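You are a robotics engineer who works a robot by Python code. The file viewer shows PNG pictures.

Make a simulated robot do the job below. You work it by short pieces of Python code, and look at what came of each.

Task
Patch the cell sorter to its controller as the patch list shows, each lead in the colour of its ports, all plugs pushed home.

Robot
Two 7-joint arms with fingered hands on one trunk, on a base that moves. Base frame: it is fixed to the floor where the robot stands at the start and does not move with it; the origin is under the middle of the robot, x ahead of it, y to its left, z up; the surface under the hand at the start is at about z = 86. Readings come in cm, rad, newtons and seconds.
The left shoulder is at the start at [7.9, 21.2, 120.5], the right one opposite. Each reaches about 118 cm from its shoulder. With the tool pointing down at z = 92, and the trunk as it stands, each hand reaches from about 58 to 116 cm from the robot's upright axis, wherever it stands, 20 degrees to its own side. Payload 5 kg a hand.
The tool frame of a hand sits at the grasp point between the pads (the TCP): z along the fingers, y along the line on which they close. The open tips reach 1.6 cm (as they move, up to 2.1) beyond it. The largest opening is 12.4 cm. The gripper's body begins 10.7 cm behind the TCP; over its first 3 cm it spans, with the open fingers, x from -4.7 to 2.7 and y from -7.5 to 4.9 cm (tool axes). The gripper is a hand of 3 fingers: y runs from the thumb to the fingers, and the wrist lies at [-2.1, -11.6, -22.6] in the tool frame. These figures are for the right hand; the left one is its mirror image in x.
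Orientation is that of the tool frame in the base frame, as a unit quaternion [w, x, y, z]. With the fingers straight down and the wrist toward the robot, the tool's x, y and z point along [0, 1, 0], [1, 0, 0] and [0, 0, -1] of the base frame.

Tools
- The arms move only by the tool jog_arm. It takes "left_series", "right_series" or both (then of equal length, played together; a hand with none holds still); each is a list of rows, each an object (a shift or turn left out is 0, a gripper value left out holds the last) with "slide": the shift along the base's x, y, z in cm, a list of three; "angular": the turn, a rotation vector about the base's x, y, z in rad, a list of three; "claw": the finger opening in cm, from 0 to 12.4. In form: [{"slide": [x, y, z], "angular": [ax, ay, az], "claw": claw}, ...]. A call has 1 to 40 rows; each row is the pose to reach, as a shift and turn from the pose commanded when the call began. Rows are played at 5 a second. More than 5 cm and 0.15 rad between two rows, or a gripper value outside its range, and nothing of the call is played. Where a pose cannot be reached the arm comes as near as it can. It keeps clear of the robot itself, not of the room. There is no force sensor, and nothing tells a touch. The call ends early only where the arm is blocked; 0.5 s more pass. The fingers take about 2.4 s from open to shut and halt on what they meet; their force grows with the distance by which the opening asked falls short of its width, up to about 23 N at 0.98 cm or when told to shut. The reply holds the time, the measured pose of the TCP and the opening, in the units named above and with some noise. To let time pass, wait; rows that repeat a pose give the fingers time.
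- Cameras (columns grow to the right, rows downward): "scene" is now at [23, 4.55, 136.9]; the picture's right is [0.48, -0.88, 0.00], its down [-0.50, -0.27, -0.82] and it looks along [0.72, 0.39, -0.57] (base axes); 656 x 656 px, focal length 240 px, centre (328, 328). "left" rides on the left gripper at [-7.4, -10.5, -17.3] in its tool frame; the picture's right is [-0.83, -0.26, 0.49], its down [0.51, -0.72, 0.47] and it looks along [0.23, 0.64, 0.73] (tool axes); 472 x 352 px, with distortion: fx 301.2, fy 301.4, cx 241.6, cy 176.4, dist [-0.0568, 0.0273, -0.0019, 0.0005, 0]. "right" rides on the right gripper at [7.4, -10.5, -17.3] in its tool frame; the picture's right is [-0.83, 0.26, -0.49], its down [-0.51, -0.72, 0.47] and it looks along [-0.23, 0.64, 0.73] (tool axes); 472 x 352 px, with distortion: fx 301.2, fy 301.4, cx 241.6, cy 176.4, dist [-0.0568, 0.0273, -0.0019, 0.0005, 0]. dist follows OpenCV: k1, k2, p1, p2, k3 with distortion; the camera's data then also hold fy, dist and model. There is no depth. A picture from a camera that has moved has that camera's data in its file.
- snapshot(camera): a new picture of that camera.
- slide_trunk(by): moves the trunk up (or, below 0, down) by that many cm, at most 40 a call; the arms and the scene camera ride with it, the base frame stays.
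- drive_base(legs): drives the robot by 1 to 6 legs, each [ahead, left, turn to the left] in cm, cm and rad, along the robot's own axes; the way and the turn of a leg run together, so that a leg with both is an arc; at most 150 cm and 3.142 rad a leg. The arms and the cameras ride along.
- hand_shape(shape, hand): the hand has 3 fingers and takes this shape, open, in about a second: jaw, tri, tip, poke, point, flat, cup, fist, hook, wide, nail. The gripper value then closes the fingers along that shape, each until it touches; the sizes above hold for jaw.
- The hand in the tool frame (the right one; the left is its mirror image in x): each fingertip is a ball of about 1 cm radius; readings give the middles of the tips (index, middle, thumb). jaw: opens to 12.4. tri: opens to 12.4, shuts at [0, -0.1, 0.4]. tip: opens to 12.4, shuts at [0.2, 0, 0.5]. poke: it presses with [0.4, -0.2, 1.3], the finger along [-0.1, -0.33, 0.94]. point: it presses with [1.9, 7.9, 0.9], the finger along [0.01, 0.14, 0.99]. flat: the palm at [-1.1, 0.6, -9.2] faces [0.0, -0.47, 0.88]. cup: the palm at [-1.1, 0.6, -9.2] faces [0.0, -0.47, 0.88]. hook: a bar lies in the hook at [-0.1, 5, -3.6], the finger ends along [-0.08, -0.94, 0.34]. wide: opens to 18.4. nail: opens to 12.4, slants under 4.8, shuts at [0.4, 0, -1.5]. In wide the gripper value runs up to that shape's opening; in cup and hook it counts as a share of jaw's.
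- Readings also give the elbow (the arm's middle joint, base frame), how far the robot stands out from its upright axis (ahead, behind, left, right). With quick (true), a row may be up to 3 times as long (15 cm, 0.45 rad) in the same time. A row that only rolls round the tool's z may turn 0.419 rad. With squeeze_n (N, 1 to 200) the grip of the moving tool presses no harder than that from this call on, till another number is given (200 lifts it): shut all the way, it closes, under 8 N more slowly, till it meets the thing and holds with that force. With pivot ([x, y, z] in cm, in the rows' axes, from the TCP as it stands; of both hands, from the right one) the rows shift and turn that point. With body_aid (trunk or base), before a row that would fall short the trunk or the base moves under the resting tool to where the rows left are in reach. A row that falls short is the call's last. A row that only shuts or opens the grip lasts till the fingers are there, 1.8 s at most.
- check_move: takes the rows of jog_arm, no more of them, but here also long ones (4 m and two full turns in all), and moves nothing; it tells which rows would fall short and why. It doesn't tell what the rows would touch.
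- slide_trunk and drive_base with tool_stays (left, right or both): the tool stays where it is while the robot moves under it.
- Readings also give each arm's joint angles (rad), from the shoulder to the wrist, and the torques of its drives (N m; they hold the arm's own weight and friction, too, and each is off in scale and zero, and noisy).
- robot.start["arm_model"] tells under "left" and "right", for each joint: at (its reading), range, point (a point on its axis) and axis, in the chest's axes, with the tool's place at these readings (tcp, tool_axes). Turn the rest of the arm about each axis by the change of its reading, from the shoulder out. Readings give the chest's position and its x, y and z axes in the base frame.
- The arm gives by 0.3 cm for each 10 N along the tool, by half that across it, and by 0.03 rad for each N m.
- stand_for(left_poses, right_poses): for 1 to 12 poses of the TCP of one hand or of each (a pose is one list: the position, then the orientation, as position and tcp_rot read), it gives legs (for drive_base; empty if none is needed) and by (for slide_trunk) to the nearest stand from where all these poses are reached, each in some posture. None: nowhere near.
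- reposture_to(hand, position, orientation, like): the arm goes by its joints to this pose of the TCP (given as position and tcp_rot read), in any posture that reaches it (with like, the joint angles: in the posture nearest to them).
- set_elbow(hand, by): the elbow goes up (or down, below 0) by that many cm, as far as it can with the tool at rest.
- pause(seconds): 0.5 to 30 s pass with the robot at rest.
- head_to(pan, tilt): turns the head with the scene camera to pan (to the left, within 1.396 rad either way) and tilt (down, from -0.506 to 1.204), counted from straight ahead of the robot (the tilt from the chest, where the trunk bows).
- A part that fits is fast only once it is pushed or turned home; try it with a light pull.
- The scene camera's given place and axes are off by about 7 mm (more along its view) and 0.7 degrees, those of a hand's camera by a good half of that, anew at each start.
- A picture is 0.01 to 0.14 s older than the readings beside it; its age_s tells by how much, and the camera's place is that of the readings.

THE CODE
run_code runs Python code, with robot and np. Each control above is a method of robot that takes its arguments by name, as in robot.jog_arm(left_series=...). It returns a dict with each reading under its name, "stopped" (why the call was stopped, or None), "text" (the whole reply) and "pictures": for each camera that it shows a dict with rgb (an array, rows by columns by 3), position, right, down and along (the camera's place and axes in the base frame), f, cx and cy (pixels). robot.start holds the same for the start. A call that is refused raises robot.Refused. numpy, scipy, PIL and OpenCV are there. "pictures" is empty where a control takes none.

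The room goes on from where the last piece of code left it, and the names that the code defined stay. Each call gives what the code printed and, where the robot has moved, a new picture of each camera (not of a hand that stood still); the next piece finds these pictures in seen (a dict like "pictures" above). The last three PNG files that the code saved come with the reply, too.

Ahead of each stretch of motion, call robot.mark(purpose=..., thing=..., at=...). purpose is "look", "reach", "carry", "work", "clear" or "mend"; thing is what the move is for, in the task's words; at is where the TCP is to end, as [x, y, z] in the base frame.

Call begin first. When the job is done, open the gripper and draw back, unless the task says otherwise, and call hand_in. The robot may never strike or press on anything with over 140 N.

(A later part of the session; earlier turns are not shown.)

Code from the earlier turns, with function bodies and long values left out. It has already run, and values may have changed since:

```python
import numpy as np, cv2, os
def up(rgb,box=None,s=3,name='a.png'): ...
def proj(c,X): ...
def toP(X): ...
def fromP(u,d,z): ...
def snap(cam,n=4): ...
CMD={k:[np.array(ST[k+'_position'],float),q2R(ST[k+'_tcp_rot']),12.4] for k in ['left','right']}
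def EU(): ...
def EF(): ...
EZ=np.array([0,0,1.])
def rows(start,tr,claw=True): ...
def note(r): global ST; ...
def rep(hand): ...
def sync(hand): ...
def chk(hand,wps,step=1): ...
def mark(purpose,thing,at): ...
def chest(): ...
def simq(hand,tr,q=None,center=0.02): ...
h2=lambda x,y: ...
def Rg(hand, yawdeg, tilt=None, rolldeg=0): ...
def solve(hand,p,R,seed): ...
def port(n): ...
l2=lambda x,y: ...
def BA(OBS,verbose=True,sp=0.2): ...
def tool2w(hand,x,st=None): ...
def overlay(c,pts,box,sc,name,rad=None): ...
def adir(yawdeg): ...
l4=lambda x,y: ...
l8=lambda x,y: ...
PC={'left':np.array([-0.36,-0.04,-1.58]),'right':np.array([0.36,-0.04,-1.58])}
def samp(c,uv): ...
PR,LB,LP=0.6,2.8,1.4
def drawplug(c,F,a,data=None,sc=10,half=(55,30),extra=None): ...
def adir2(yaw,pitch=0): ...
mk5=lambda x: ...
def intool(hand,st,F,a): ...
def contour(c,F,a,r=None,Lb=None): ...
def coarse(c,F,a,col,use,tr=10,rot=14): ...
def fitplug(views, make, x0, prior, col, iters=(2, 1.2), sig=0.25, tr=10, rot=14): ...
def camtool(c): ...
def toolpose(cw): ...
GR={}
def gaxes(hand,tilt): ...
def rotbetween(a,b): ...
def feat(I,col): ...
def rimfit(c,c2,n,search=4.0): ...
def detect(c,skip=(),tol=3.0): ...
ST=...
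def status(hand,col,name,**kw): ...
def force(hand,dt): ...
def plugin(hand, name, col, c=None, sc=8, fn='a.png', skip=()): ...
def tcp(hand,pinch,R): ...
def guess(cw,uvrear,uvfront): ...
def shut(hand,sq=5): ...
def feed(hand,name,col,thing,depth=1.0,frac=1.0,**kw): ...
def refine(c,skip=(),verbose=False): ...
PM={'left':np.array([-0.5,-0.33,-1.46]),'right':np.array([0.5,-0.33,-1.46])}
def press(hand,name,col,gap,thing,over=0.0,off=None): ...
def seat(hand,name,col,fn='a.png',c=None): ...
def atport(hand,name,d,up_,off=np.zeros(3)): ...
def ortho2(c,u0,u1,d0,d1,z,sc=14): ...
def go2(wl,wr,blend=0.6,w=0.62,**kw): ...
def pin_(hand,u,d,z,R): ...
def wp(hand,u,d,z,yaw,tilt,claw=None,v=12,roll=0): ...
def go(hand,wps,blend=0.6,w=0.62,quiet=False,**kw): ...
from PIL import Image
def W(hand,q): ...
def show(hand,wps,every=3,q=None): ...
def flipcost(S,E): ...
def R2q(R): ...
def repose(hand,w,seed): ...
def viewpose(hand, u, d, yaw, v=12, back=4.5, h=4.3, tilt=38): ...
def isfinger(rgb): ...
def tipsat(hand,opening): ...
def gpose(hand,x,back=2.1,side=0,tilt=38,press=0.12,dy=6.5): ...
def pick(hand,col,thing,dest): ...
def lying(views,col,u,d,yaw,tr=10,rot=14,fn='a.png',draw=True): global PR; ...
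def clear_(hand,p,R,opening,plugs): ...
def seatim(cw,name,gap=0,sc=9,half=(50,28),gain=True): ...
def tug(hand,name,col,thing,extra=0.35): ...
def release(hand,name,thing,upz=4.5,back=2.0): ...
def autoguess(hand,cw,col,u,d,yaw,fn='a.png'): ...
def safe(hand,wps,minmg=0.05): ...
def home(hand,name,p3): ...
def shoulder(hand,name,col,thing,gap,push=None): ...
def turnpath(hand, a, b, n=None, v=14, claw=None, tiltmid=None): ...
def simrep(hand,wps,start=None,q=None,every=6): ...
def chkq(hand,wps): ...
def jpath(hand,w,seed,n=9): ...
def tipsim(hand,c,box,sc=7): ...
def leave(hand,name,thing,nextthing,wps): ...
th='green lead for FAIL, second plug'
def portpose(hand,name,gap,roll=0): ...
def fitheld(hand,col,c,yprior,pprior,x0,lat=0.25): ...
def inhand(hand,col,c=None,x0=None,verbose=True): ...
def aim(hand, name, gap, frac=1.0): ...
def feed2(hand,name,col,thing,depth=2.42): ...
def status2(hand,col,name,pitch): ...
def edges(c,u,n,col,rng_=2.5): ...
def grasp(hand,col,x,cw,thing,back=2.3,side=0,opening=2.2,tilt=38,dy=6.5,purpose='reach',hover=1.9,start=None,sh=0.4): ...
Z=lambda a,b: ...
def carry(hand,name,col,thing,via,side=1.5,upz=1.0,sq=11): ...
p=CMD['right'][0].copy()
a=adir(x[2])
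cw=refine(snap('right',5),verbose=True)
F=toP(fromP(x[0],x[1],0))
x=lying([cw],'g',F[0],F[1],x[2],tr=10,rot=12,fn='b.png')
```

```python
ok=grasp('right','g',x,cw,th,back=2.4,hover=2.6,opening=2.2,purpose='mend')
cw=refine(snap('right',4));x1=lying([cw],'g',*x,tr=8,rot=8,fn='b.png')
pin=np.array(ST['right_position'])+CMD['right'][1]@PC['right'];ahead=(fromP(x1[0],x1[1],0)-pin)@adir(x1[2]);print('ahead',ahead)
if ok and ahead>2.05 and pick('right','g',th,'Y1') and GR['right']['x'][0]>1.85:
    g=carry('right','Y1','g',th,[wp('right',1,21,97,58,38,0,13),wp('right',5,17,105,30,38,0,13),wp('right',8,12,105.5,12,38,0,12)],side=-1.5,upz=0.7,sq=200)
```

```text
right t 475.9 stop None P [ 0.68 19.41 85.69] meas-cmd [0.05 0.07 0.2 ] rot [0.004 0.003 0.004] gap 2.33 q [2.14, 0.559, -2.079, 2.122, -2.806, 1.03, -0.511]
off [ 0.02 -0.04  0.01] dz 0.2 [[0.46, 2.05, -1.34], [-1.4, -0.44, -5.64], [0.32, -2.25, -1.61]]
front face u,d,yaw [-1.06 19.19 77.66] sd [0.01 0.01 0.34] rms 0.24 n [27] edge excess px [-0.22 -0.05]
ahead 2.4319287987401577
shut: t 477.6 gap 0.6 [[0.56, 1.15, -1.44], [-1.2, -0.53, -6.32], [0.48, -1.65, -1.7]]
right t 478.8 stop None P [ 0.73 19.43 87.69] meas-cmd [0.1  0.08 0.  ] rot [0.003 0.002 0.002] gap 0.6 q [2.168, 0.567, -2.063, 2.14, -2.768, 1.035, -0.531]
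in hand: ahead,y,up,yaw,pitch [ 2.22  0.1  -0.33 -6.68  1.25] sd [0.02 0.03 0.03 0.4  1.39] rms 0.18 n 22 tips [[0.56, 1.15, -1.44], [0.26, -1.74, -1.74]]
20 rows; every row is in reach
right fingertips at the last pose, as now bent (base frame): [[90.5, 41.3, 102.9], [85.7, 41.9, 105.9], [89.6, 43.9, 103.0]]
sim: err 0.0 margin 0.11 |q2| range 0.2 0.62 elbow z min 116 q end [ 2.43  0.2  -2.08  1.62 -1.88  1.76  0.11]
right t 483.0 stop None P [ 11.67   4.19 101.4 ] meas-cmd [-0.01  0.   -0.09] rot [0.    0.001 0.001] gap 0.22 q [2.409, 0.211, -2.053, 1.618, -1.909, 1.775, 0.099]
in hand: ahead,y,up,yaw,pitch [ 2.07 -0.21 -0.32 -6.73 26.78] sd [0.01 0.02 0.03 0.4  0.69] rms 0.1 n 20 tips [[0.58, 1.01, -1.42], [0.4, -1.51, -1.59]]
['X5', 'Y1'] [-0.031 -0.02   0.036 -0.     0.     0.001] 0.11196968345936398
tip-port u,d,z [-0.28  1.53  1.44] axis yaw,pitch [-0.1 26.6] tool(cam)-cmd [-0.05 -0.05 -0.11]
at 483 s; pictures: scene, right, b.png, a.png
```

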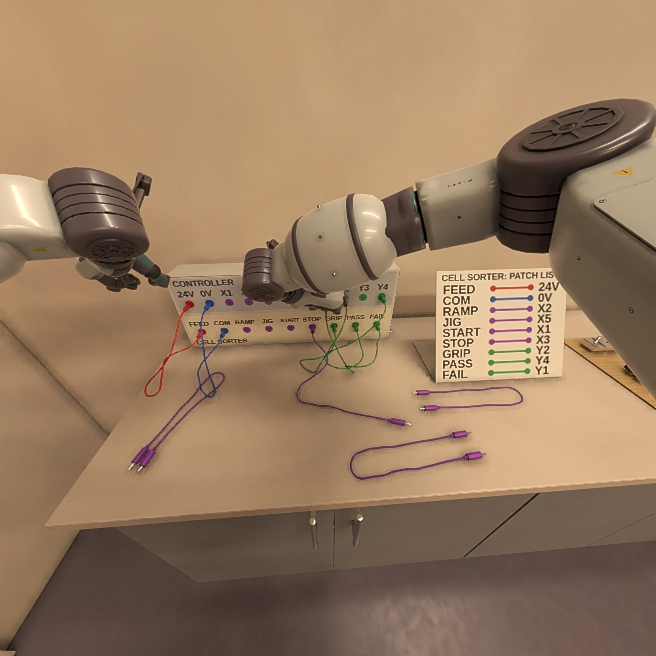

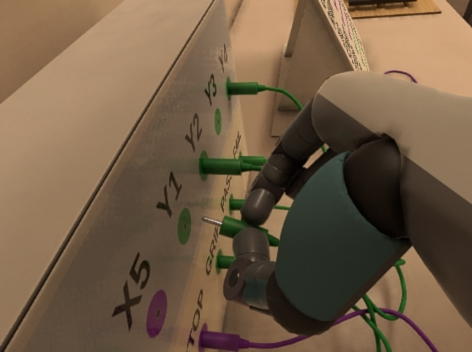

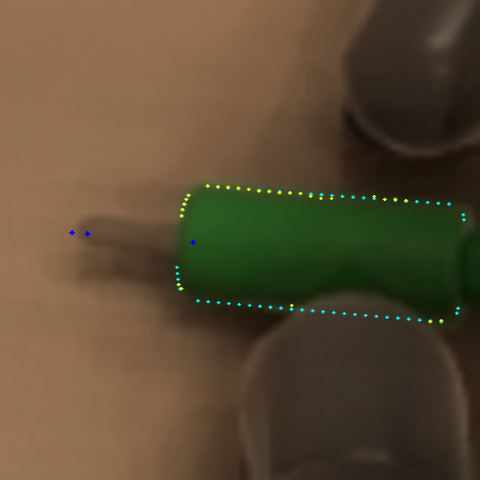

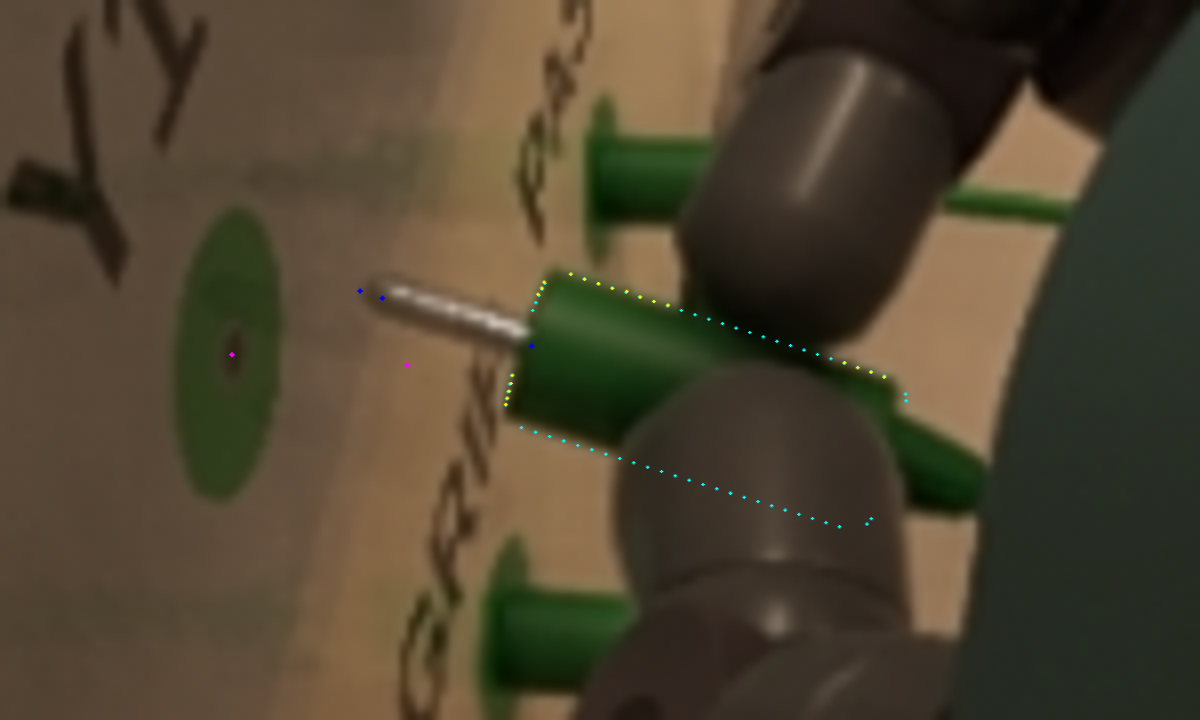

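```python
cs=refine(snap('scene',10));im=np.clip((cs['rgb']/200.)**0.8*245,0,255).astype(np.uint8);up(im,(285,290,400,400),9,'s.png')
c=snap('right',16);im=np.clip((c['rgb']/130.)**0.6*235,0,255).astype(np.uint8);up(im,(195,205,285,255),13,'b.png');up(im,(300,200,472,352),5,'a.png')
for pt in (8,12,16,20,24,28):
    x_,sd,rms,(F,a),ct,data=fitheld('right','g',c,(-5,10),(pt,0.1),GR['right']['x'])
    print(x_.round(2),round(rms,3),data[0][1].sum(),'tip in zoom',((proj(ct,F+a*LP)[0]+0.5-[195,205])*13).round(0))
```

```text
[ 2.06 -0.21 -0.32  5.66  8.01] 0.159 21 tip in zoom [112. 176.]
[ 2.06 -0.21 -0.32  3.27 12.  ] 0.124 22 tip in zoom [ 98. 173.]
[ 2.08 -0.21 -0.32  0.81 16.  ] 0.096 23 tip in zoom [ 84. 170.]
[ 2.11 -0.21 -0.32 -1.77 20.  ] 0.094 21 tip in zoom [ 72. 168.]
[ 2.08 -0.21 -0.32 -4.6  24.  ] 0.091 19 tip in zoom [ 74. 171.]
[ 2.06 -0.21 -0.32 -7.55 28.  ] 0.115 19 tip in zoom [ 80. 174.]
at 483 s; pictures: s.png, b.png, a.png
```

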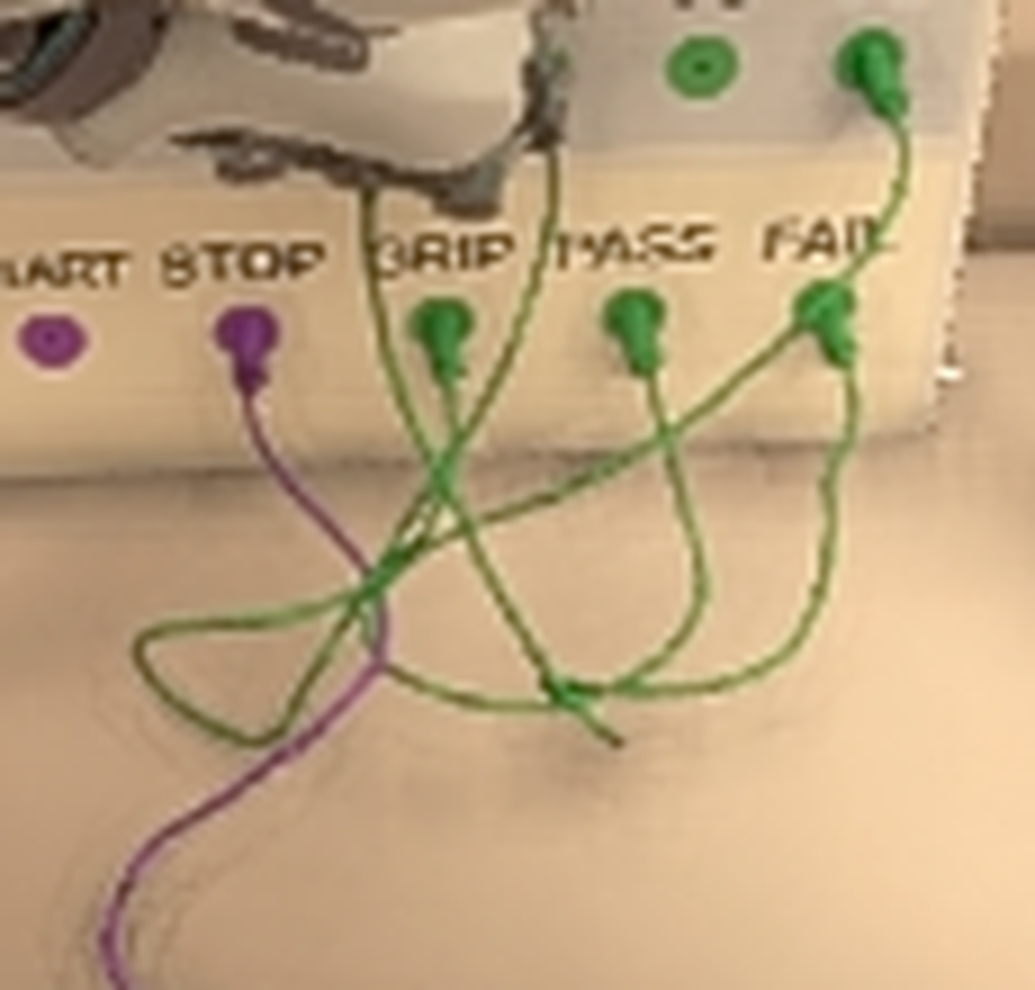

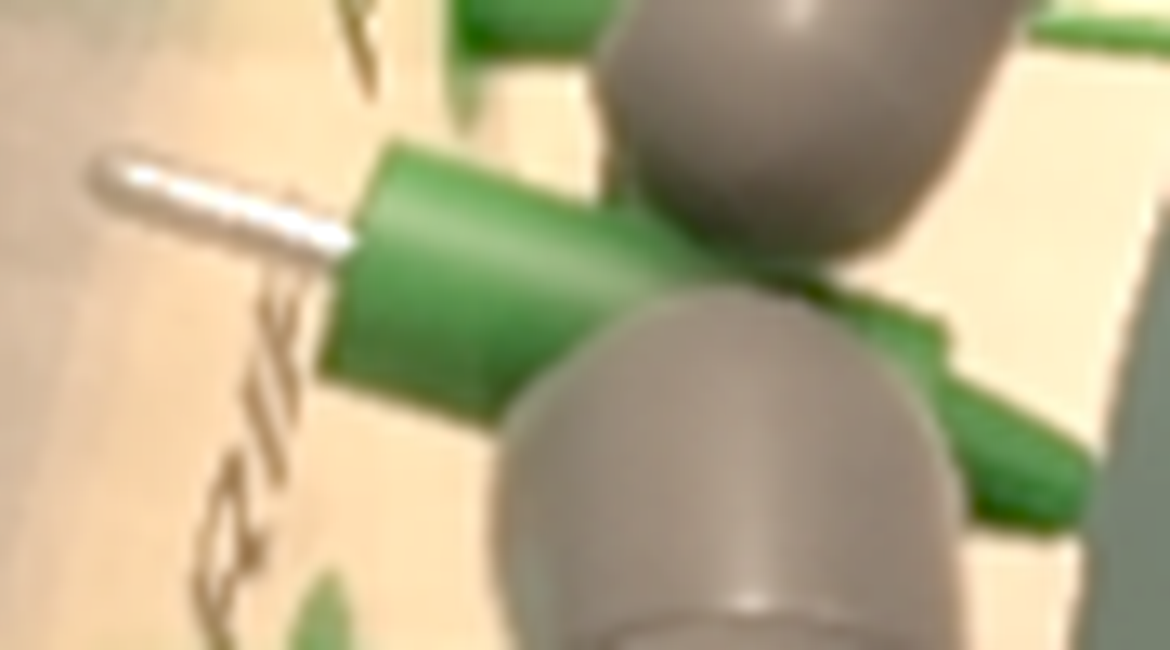

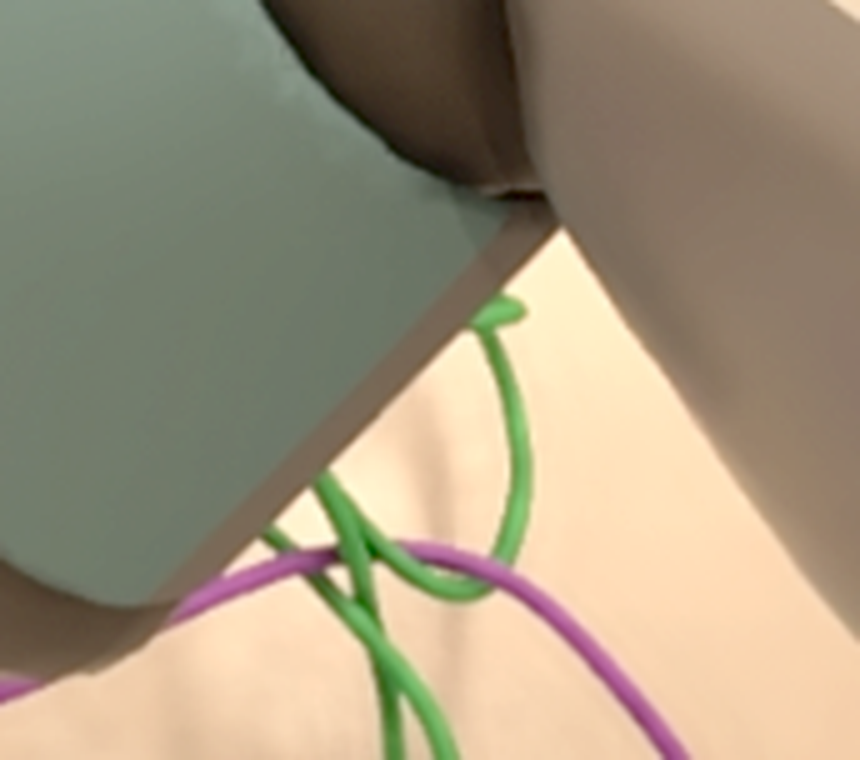

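```python
UP0=-0.45
def fitheld(hand,col,c,yprior,pprior,x0,lat=0.25):
    ct=camtool(c);A,Y,U=gaxes(hand,GR[hand]['tilt']);t=np.array(ST[hand+'_fingertips']);mid=(t[0]+t[2])/2
    def mk(x):
        yw_,pt_=np.radians(x[3:5]);a=(A*np.cos(yw_)+Y*np.sin(yw_))*np.cos(pt_)+U*np.sin(pt_)
        return mid+Y*x[1]+U*x[2]+a*x[0],a
    x0=np.array(x0,float)
    x,sd,data,rms=fitplug([(ct,1)],mk,x0,lambda x:np.array([(x[0]-x0[0])/1,(x[1]-0.05)/lat,(x[2]-UP0)/0.01,(x[3]-yprior[0])/yprior[1],(x[4]-pprior[0])/pprior[1]]),col,tr=6,rot=8)
    return x,sd,rms,mk(x),ct,data
def pitchscan(hand,col,pts=(4,8,12,16,20),fn='b.png'):
    c=snap(hand,12);o=(195,200) if hand=='right' else (205,205)
    im=np.clip((c['rgb']/130.)**0.6*235,0,255).astype(np.uint8);up(im,(o[0],o[1],o[0]+90,o[1]+55),13,fn)
    for pt in pts:
        x_,sd,rms,(F,a),ct,data=fitheld(hand,col,c,(-5,10),(pt,0.1),GR[hand]['x'])
        print(x_.round(2),round(rms,3),data[0][1].sum(),'tip in zoom',((proj(ct,F+a*LP)[0]+0.5-o)*13).round(0))
g=status2('right','g','Y1',16)
p1,R1=aim('right','Y1',0.8);mark('work',th+', line it up with Y1',p1)
go('right',[(p1,R1,0,2)],blend=0.2,w=0.25)
pitchscan('right','g',(12,16,20,24))
```

```text
['X5', 'Y1'] [-0.029 -0.02   0.034 -0.     0.     0.001] 0.10778478473238806
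[ 2.12 -0.13 -0.45  0.73 16.  ] rms 0.09 tip-port [0.23 1.28 0.72] axis yaw,pitch [-7.3 15.9]
right t 484.8 stop None P [ 11.76   4.05 101.42] meas-cmd [-0.08  0.    0.01] rot [ 0.003 -0.001 -0.001] gap 0.23 q [2.417, 0.244, -2.021, 1.578, -1.829, 1.73, -0.178]
[ 2.03 -0.11 -0.45  2.06 12.  ] 0.116 18 tip in zoom [ 99. 247.]
[ 2.05 -0.11 -0.45 -0.44 16.  ] 0.069 18 tip in zoom [ 85. 244.]
[ 2.07 -0.12 -0.45 -2.77 20.  ] 0.094 17 tip in zoom [ 75. 241.]
[ 2.04 -0.12 -0.45 -5.46 24.  ] 0.064 15 tip in zoom [ 79. 244.]
at 485 s; pictures: scene, right, a.png, b.png
```

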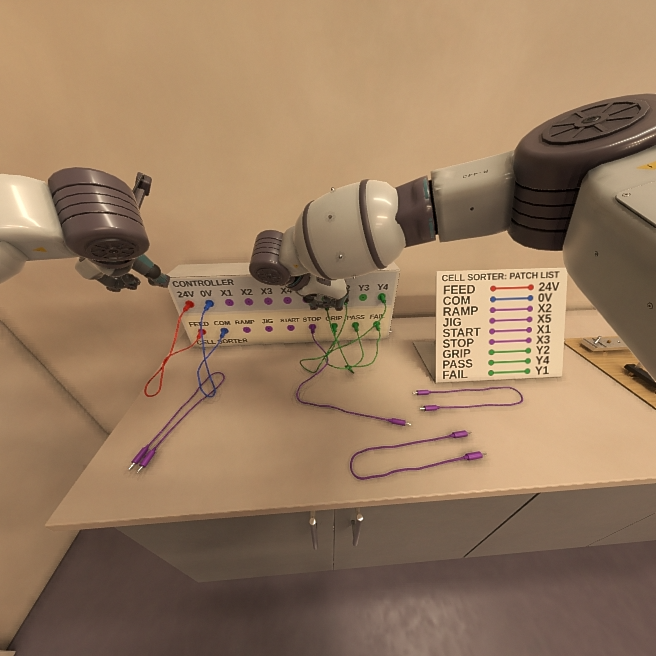

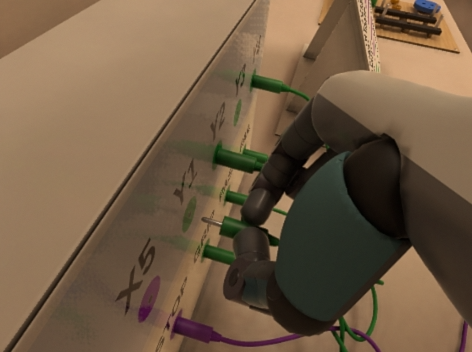

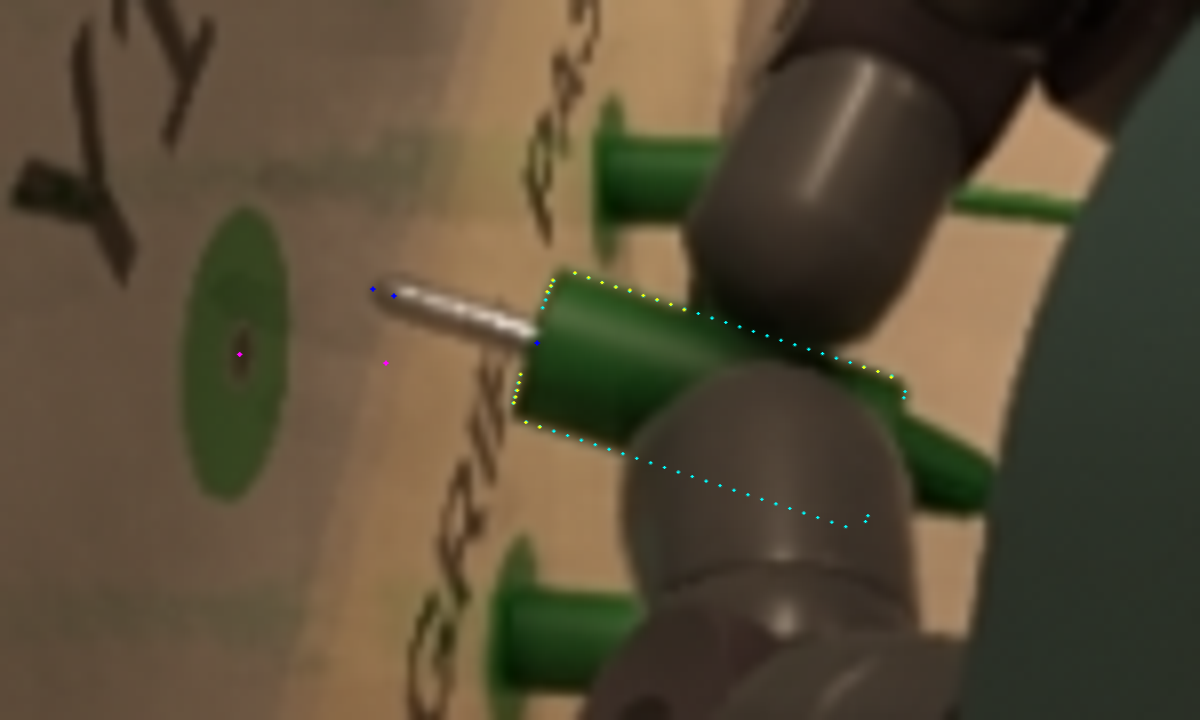

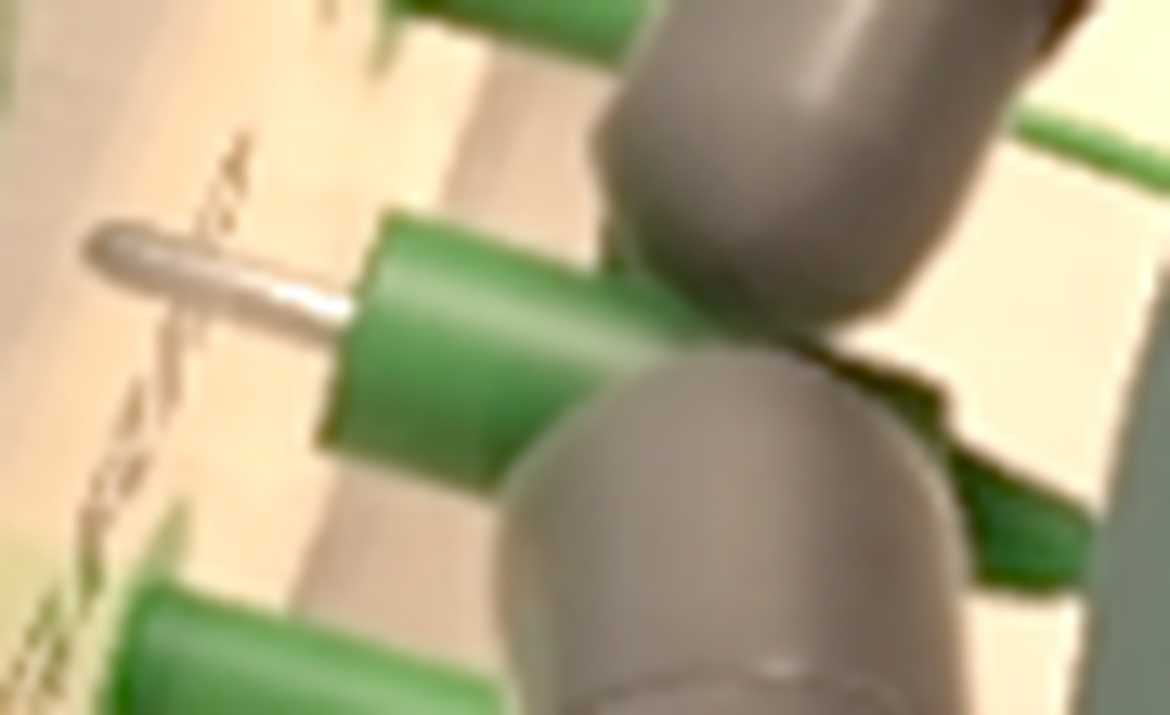

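```python
def probe(hand,name,col,thing,pitch,depth=0.3):
    g=status2(hand,col,name,pitch);GR[hand]['tq']=np.array(ST[hand+'_joint torques']);GR[hand]['pre']=dict(g)
    p1,R1=aim(hand,name,0.3);p0,_=aim(hand,name,0.0);p2=p0+EF()*depth
    GR[hand]['plan']=[aim(hand,name,-k)[0] for k in (0.6,1.0,2.42)]
    mark('work',thing+', push the plug home in '+name,p2)
    go(hand,[(p1,R1,0,2),(p2,None,0,1.2)],blend=0.2,w=0.25)
    print('force',force(hand,np.array(ST[hand+'_joint torques'])-GR[hand]['tq']))
    return status2(hand,col,name,pitch)
g=probe('right','Y1','g',th,17)
```

```text
['X5'] [ 0.062  0.041  0.002 -0.     0.    -0.   ] 0.019395574142748728
[ 2.05 -0.11 -0.45 -0.97 17.  ] rms 0.07 tip-port [-0.08  0.84  0.02] axis yaw,pitch [1.4 4.9]
right t 486.2 stop None P [ 11.79   2.94 101.35] meas-cmd [-0.05 -0.   -0.1 ] rot [0.004 0.001 0.001] gap 0.22 q [2.407, 0.23, -2.018, 1.522, -1.812, 1.735, -0.209]
force [ 0.2 -1.5  0.6]
[ 2.09 -0.15 -0.45 -1.55 17.  ] rms 0.08 tip-port [-0.02 -0.35 -0.08] axis yaw,pitch [0.8 3.8]
at 486 s; pictures: scene, right, a.png
```

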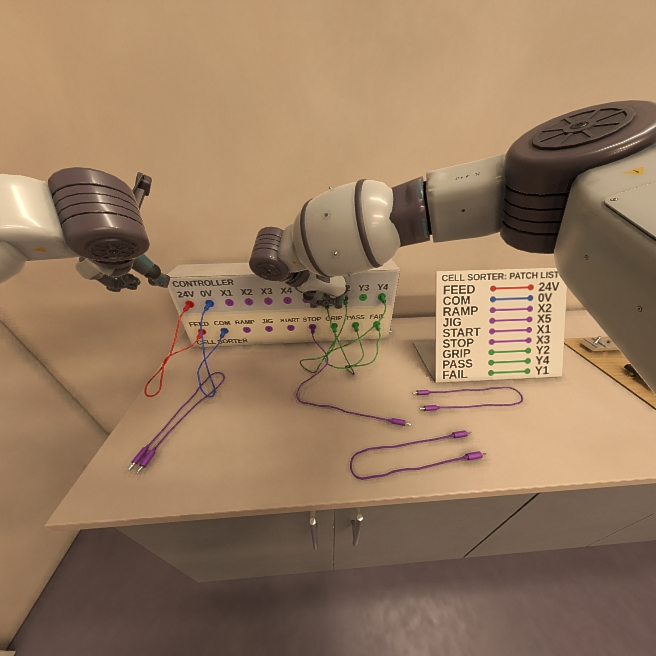

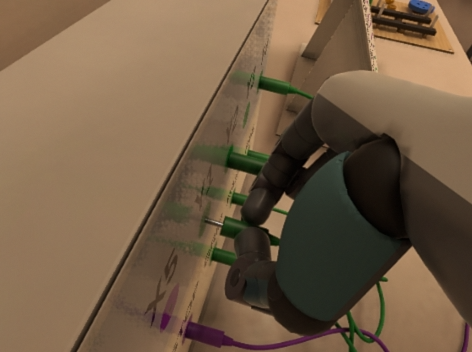

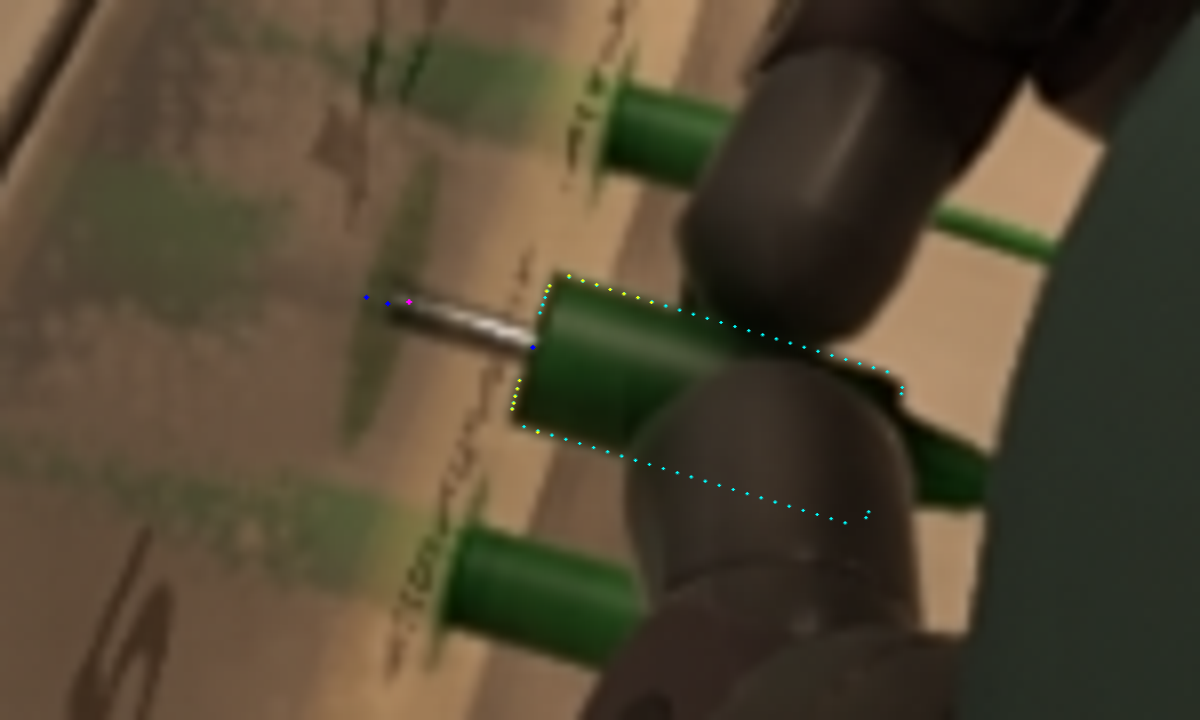

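```python
pl=GR['right']['plan']
go('right',[(pl[0]+EF()*0.15,None,0,1.5)],blend=0.1)
f=force('right',np.array(ST['right_joint torques'])-GR['right']['tq']);print(f)
g=status2('right','g','Y1',16);import shutil;shutil.copy('a.png','b.png')
if f[1]<6 and g['x'][0]>1.8: home('right','Y1',pl[2]-EF()*0.2)
```

```text
right t 487.1 stop None P [ 11.81   2.65 101.66] meas-cmd [-0.04  0.15  0.07] rot [0.004 0.003 0.001] gap 0.23 q [2.407, 0.227, -2.018, 1.51, -1.812, 1.735, -0.218]
[-0.2  6.   1.5]
[ 1.86 -0.14 -0.45 -3.69 16.  ] rms 0.08 tip-port [-0.06 -0.42  0.19] axis yaw,pitch [2.8 2.8]
at 488 s; pictures: scene, right, a.png, b.png
```

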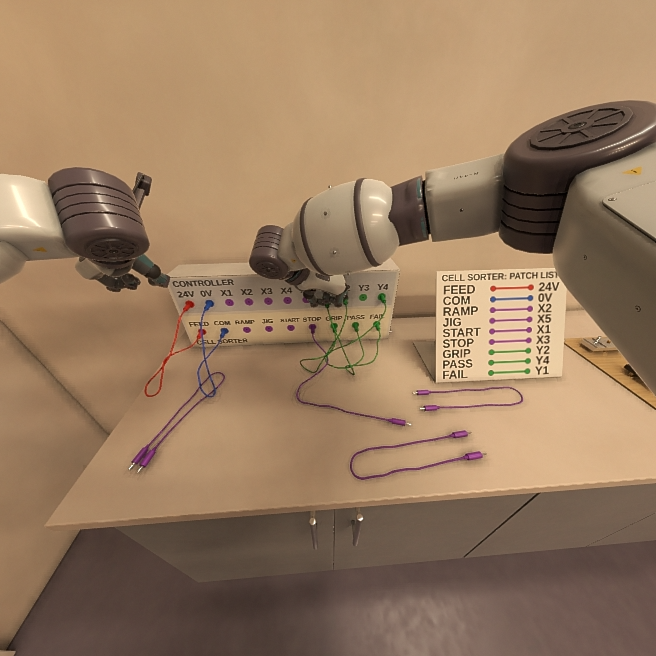

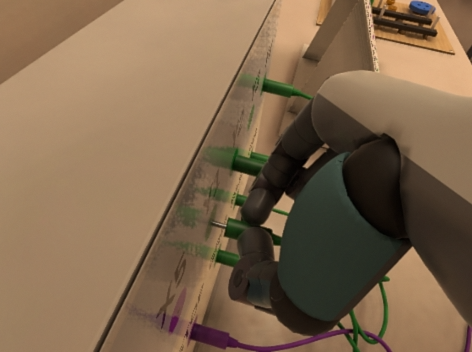

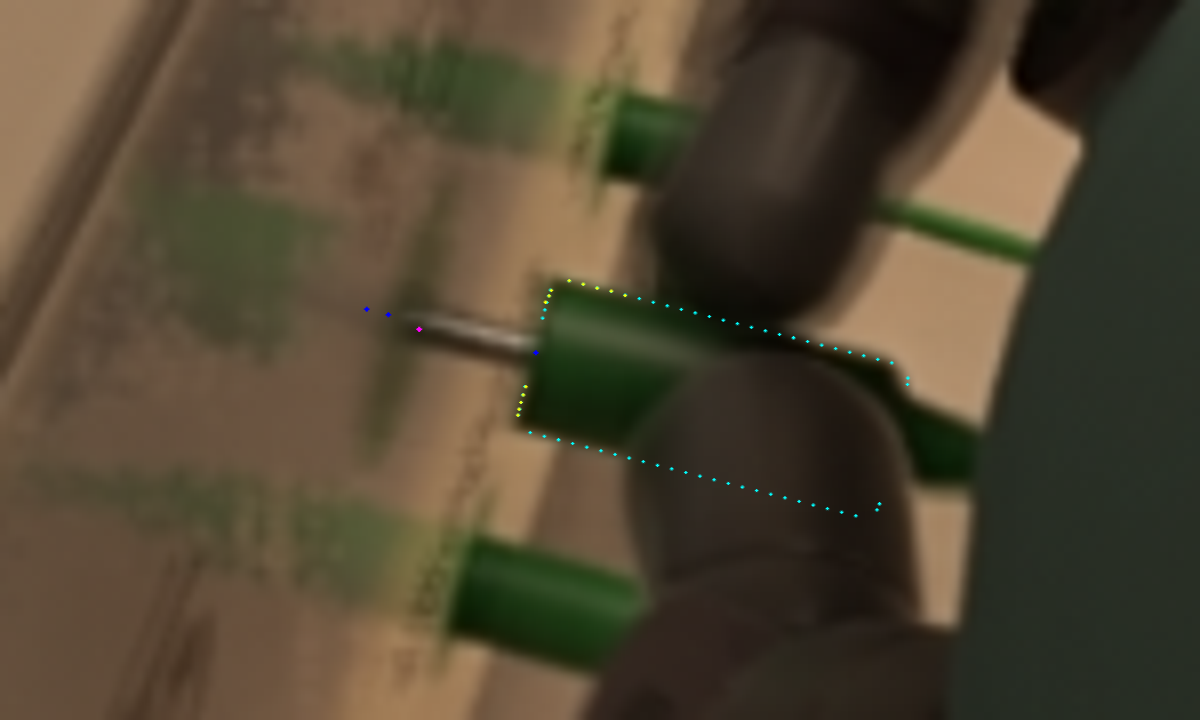

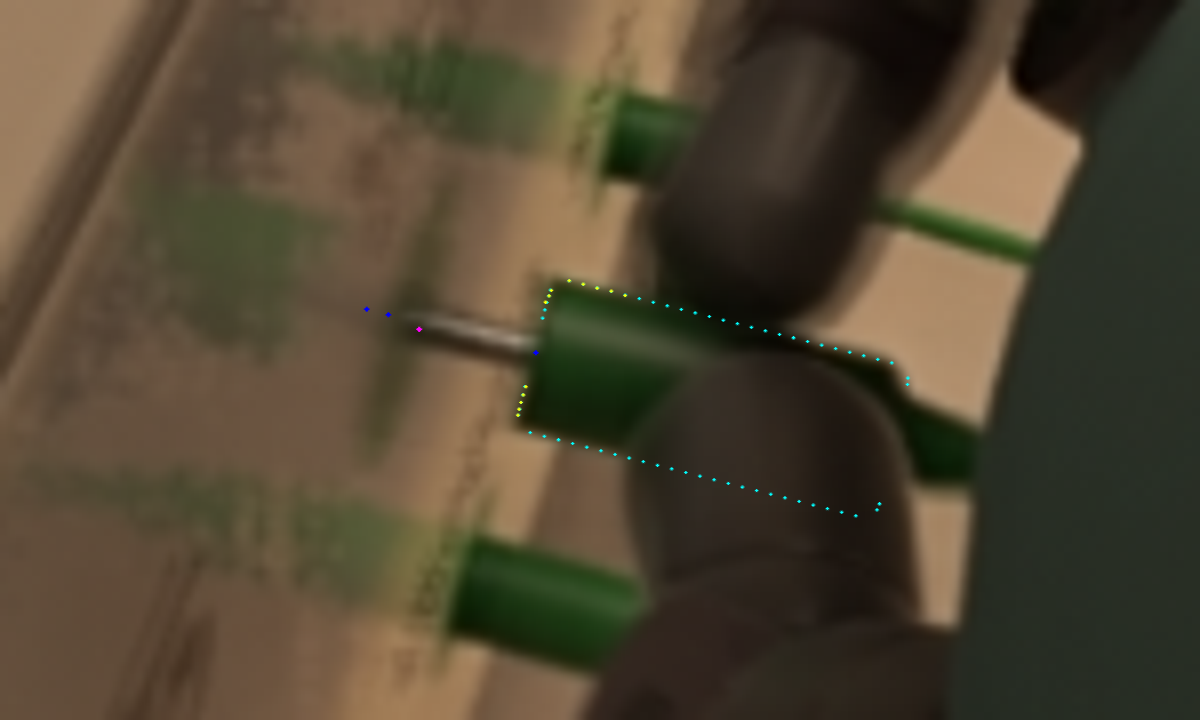

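```python
home('right','Y1',pl[2]-EF()*0.55)
cw=refine(snap('right',6),skip=('Y1',));Image.fromarray(np.vstack([seatim(cw,n,half=(55,22)) for n in ('Y1','Y2')])).save('a.png')
```

```text
right t 489.0 stop None P [ 11.88   1.76 101.93] meas-cmd [0.04 0.38 0.25] rot [0.003 0.003 0.003] gap 0.11 q [2.402, 0.218, -2.016, 1.478, -1.815, 1.728, -0.241]
force [ 0.2 12.7 -1.9] [[0.65, 0.83, -1.38], [-1.21, -0.18, -7.2], [0.14, -1.53, -1.65]]
at 489 s; pictures: scene, right, a.png
```

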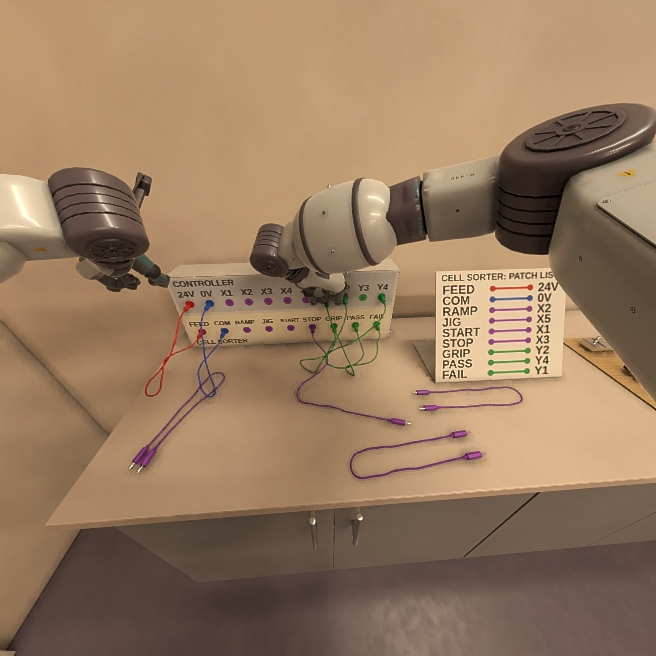

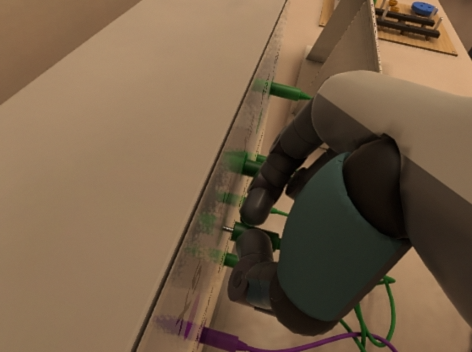

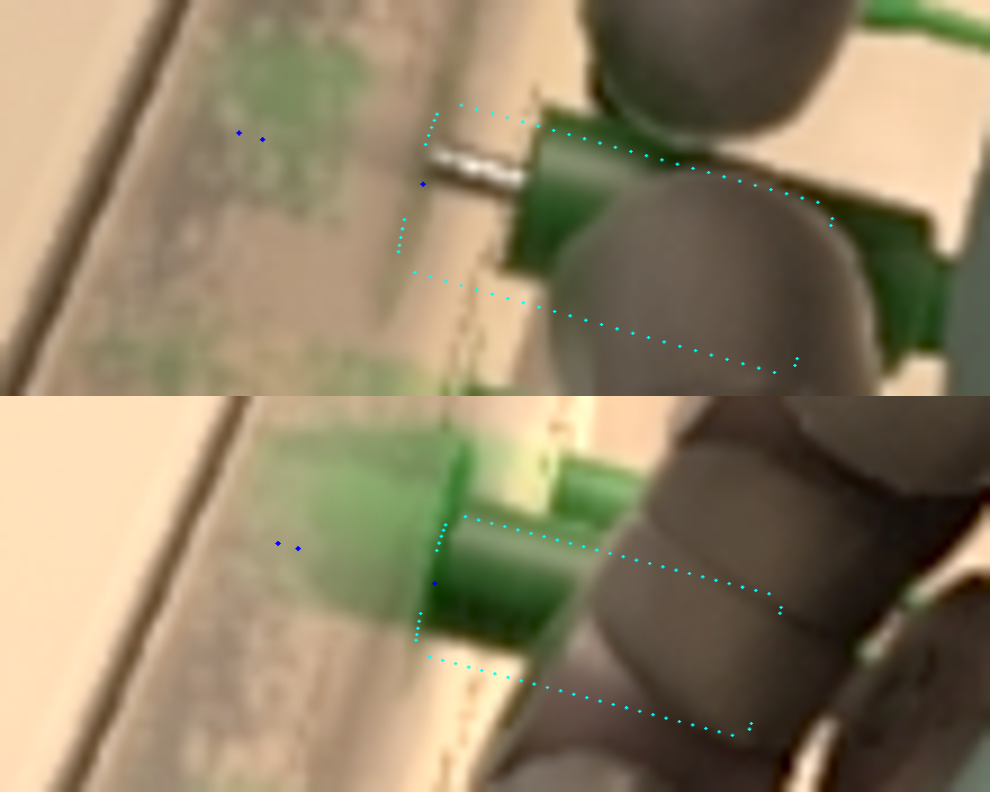

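```python
UP0=-0.32
def natural(hand,name,d,up_=0.32,tilt=38):
    A,Y,U=gaxes(hand,tilt);yw=np.radians(-7);a=A*np.cos(yw)+Y*np.sin(yw)
    R=Rg(hand,0,tilt);R=rotbetween(R@a,EF())@R
    return port(name)-EF()*d+EZ*up_-R@PM[hand],R
p,R=natural('right','Y1',0.75+2.25);pc_=CMD['right'][0].copy()
mark('mend',th+', grip it anew in Y1',p)
go('right',[(pc_-EF()*0.4+EZ*0.2,None,0,2),(None,None,2.2,3,0.6),(p,R,2.2,2.5)],blend=0.2,w=0.3)
c=snap('right',6);xs=plugin('right','Y1','g',c,skip=('Y1',))
cw=refine(c,skip=('Y1',),verbose=True);Image.fromarray(seatim(cw,'Y1',gap=0.75,half=(55,30))).save('b.png');print(toP(toolpose(cw)[0])-toP(CMD['right'][0]))
```

```text
right t 492.5 stop None P [ 11.78   2.62 101.48] meas-cmd [-0.    0.08 -0.05] rot [-0.001 -0.001 -0.001] gap 2.02 q [2.421, 0.199, -2.066, 1.574, -1.902, 1.752, 0.072]
Y1 gap,yaw,pitch,du,dz [ 0.79 -3.2  -4.11  0.    0.05] rms 0.11 35 front pts 5
['X5'] [-0.004 -0.085  0.036  0.001  0.     0.   ] 0.025868177753068267
[-0.083  0.026  0.067]
at 493 s; pictures: scene, right, a.png, b.png
```

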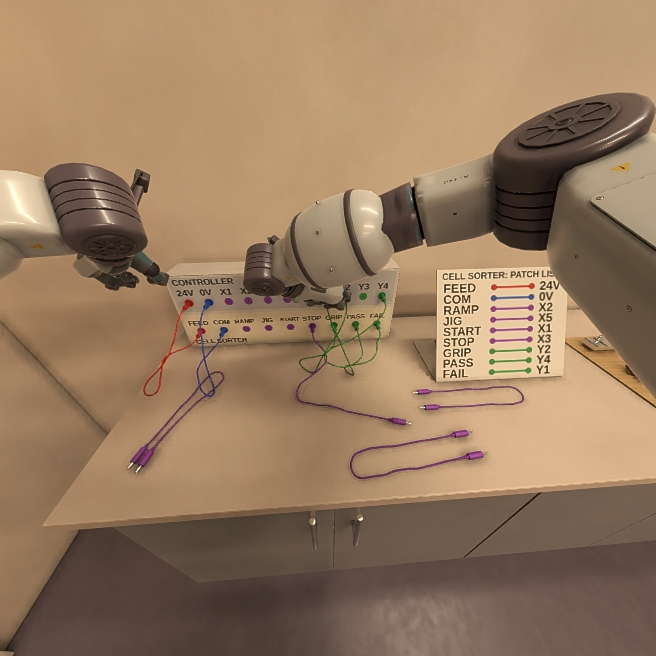

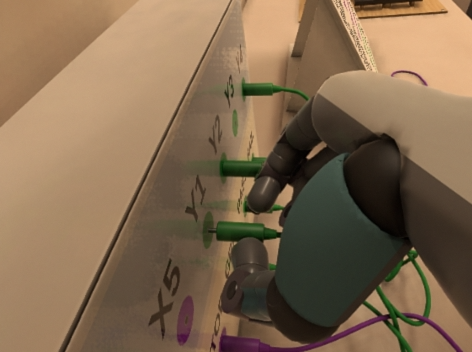

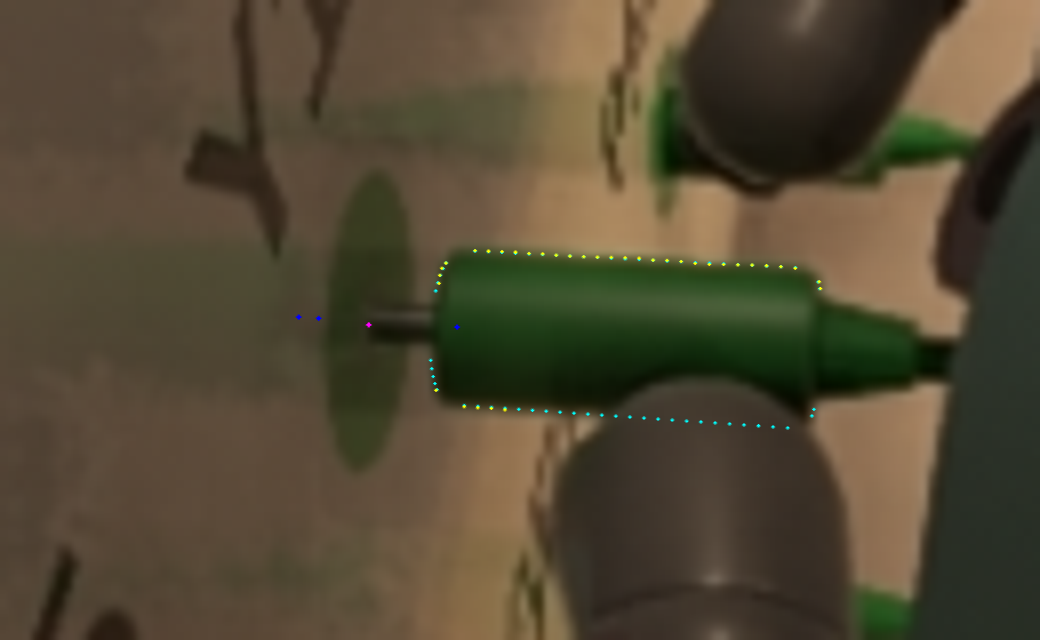

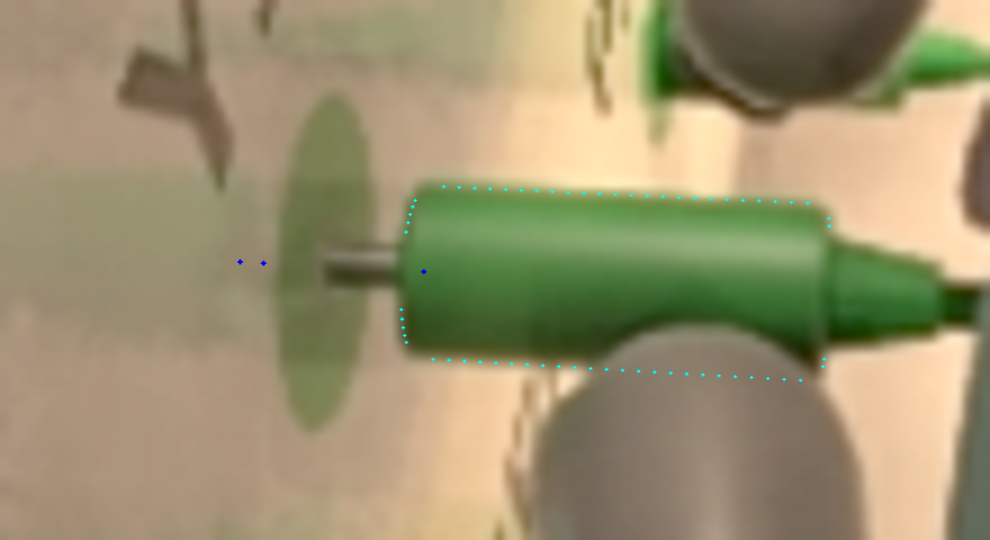

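```python
p=CMD['right'][0]-EZ*0.12
mark('work',th+', push the plug home in Y1',p+EF()*1.75)
go('right',[(p,None,0,2,0.3),(None,None,0,2,0.9)],blend=0.1,squeeze_n=11);print(ST['right_fingertips'])
GR['right']['tq']=np.array(ST['right_joint torques'])
home('right','Y1',p+EF()*1.7)
```

```text
right t 495.3 stop None P [ 11.83   2.57 101.47] meas-cmd [0.04 0.03 0.06] rot [0.    0.001 0.001] gap 0.74 q [2.419, 0.197, -2.066, 1.574, -1.902, 1.752, 0.072]
[[0.63, 1.34, -1.54], [-1.28, -0.33, -7.1], [0.37, -1.49, -1.69]]
right t 497.1 stop None P [ 11.51   1.36 101.35] meas-cmd [-0.27  0.52 -0.06] rot [-0.005  0.     0.004] gap 0.68 q [2.41, 0.187, -2.068, 1.531, -1.911, 1.74, 0.044]
force [ 1.8 10.5  1.7] [[0.64, 1.19, -1.5], [-1.28, -0.32, -7.05], [-0.1, -1.41, -1.82]]
['X5'] [-0.03   0.111 -0.049 -0.001 -0.     0.   ] 0.031231938350458677
at 497 s; pictures: scene, right, a.png
```

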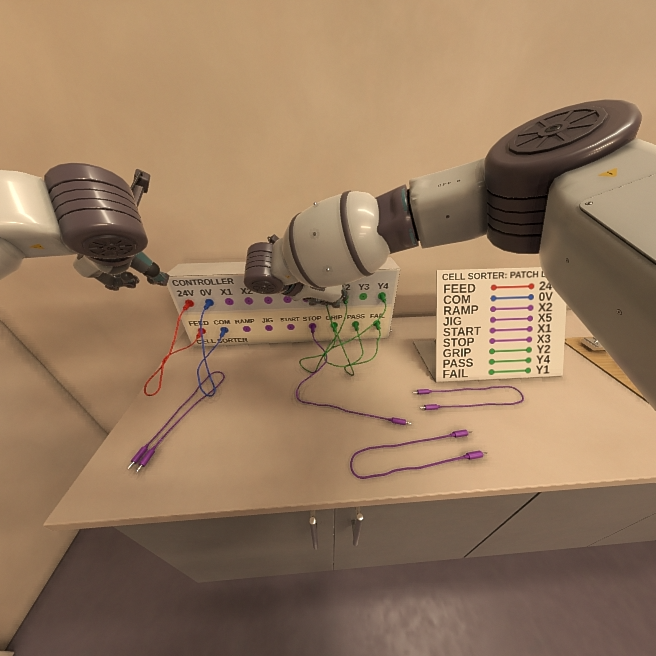

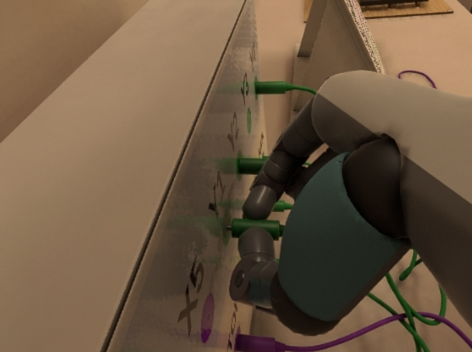

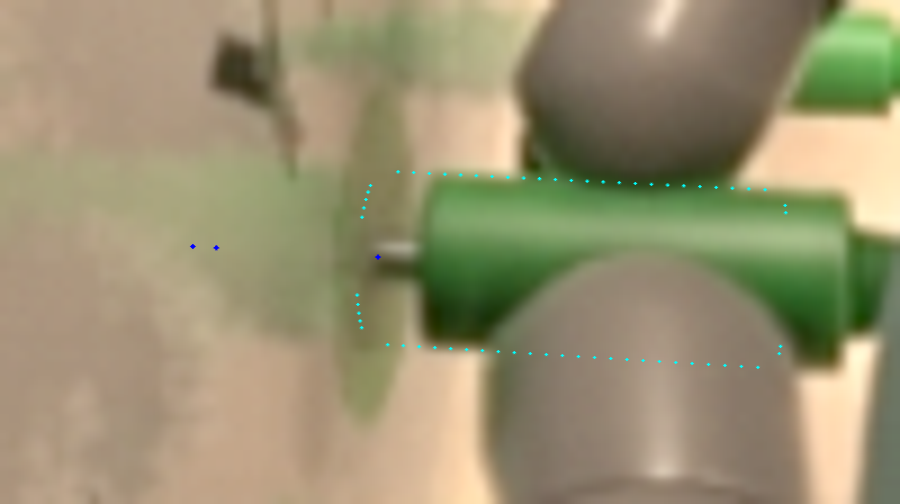

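```python
shoulder('right','Y1','g',th,0.47)
```

```text
right t 499.0 stop None P [ 11.84   3.59 101.36] meas-cmd [ 0.11  0.   -0.03] rot [ 0.001 -0.001 -0.001] gap 0.62 q [2.421, 0.206, -2.061, 1.604, -1.901, 1.766, 0.093]
[[0.61, 1.15, -1.5], [-1.31, -0.44, -6.46], [0.35, -1.54, -1.69]]
right t 501.4 stop None P [ 11.46   2.57 101.51] meas-cmd [-0.27  0.3   0.12] rot [ 0.    -0.001  0.001] gap 0.42 q [2.416, 0.197, -2.061, 1.569, -1.908, 1.756, 0.07]
force [ 0.8  9.  -1.4] [[1.07, 1.19, -1.38], [-1.32, -0.31, -7.12], [0.24, -1.41, -1.73]]
['X5'] [-0.066 -0.033  0.003  0.    -0.     0.   ] 0.020856424011412855
at 501 s; pictures: scene, right, a.png
```

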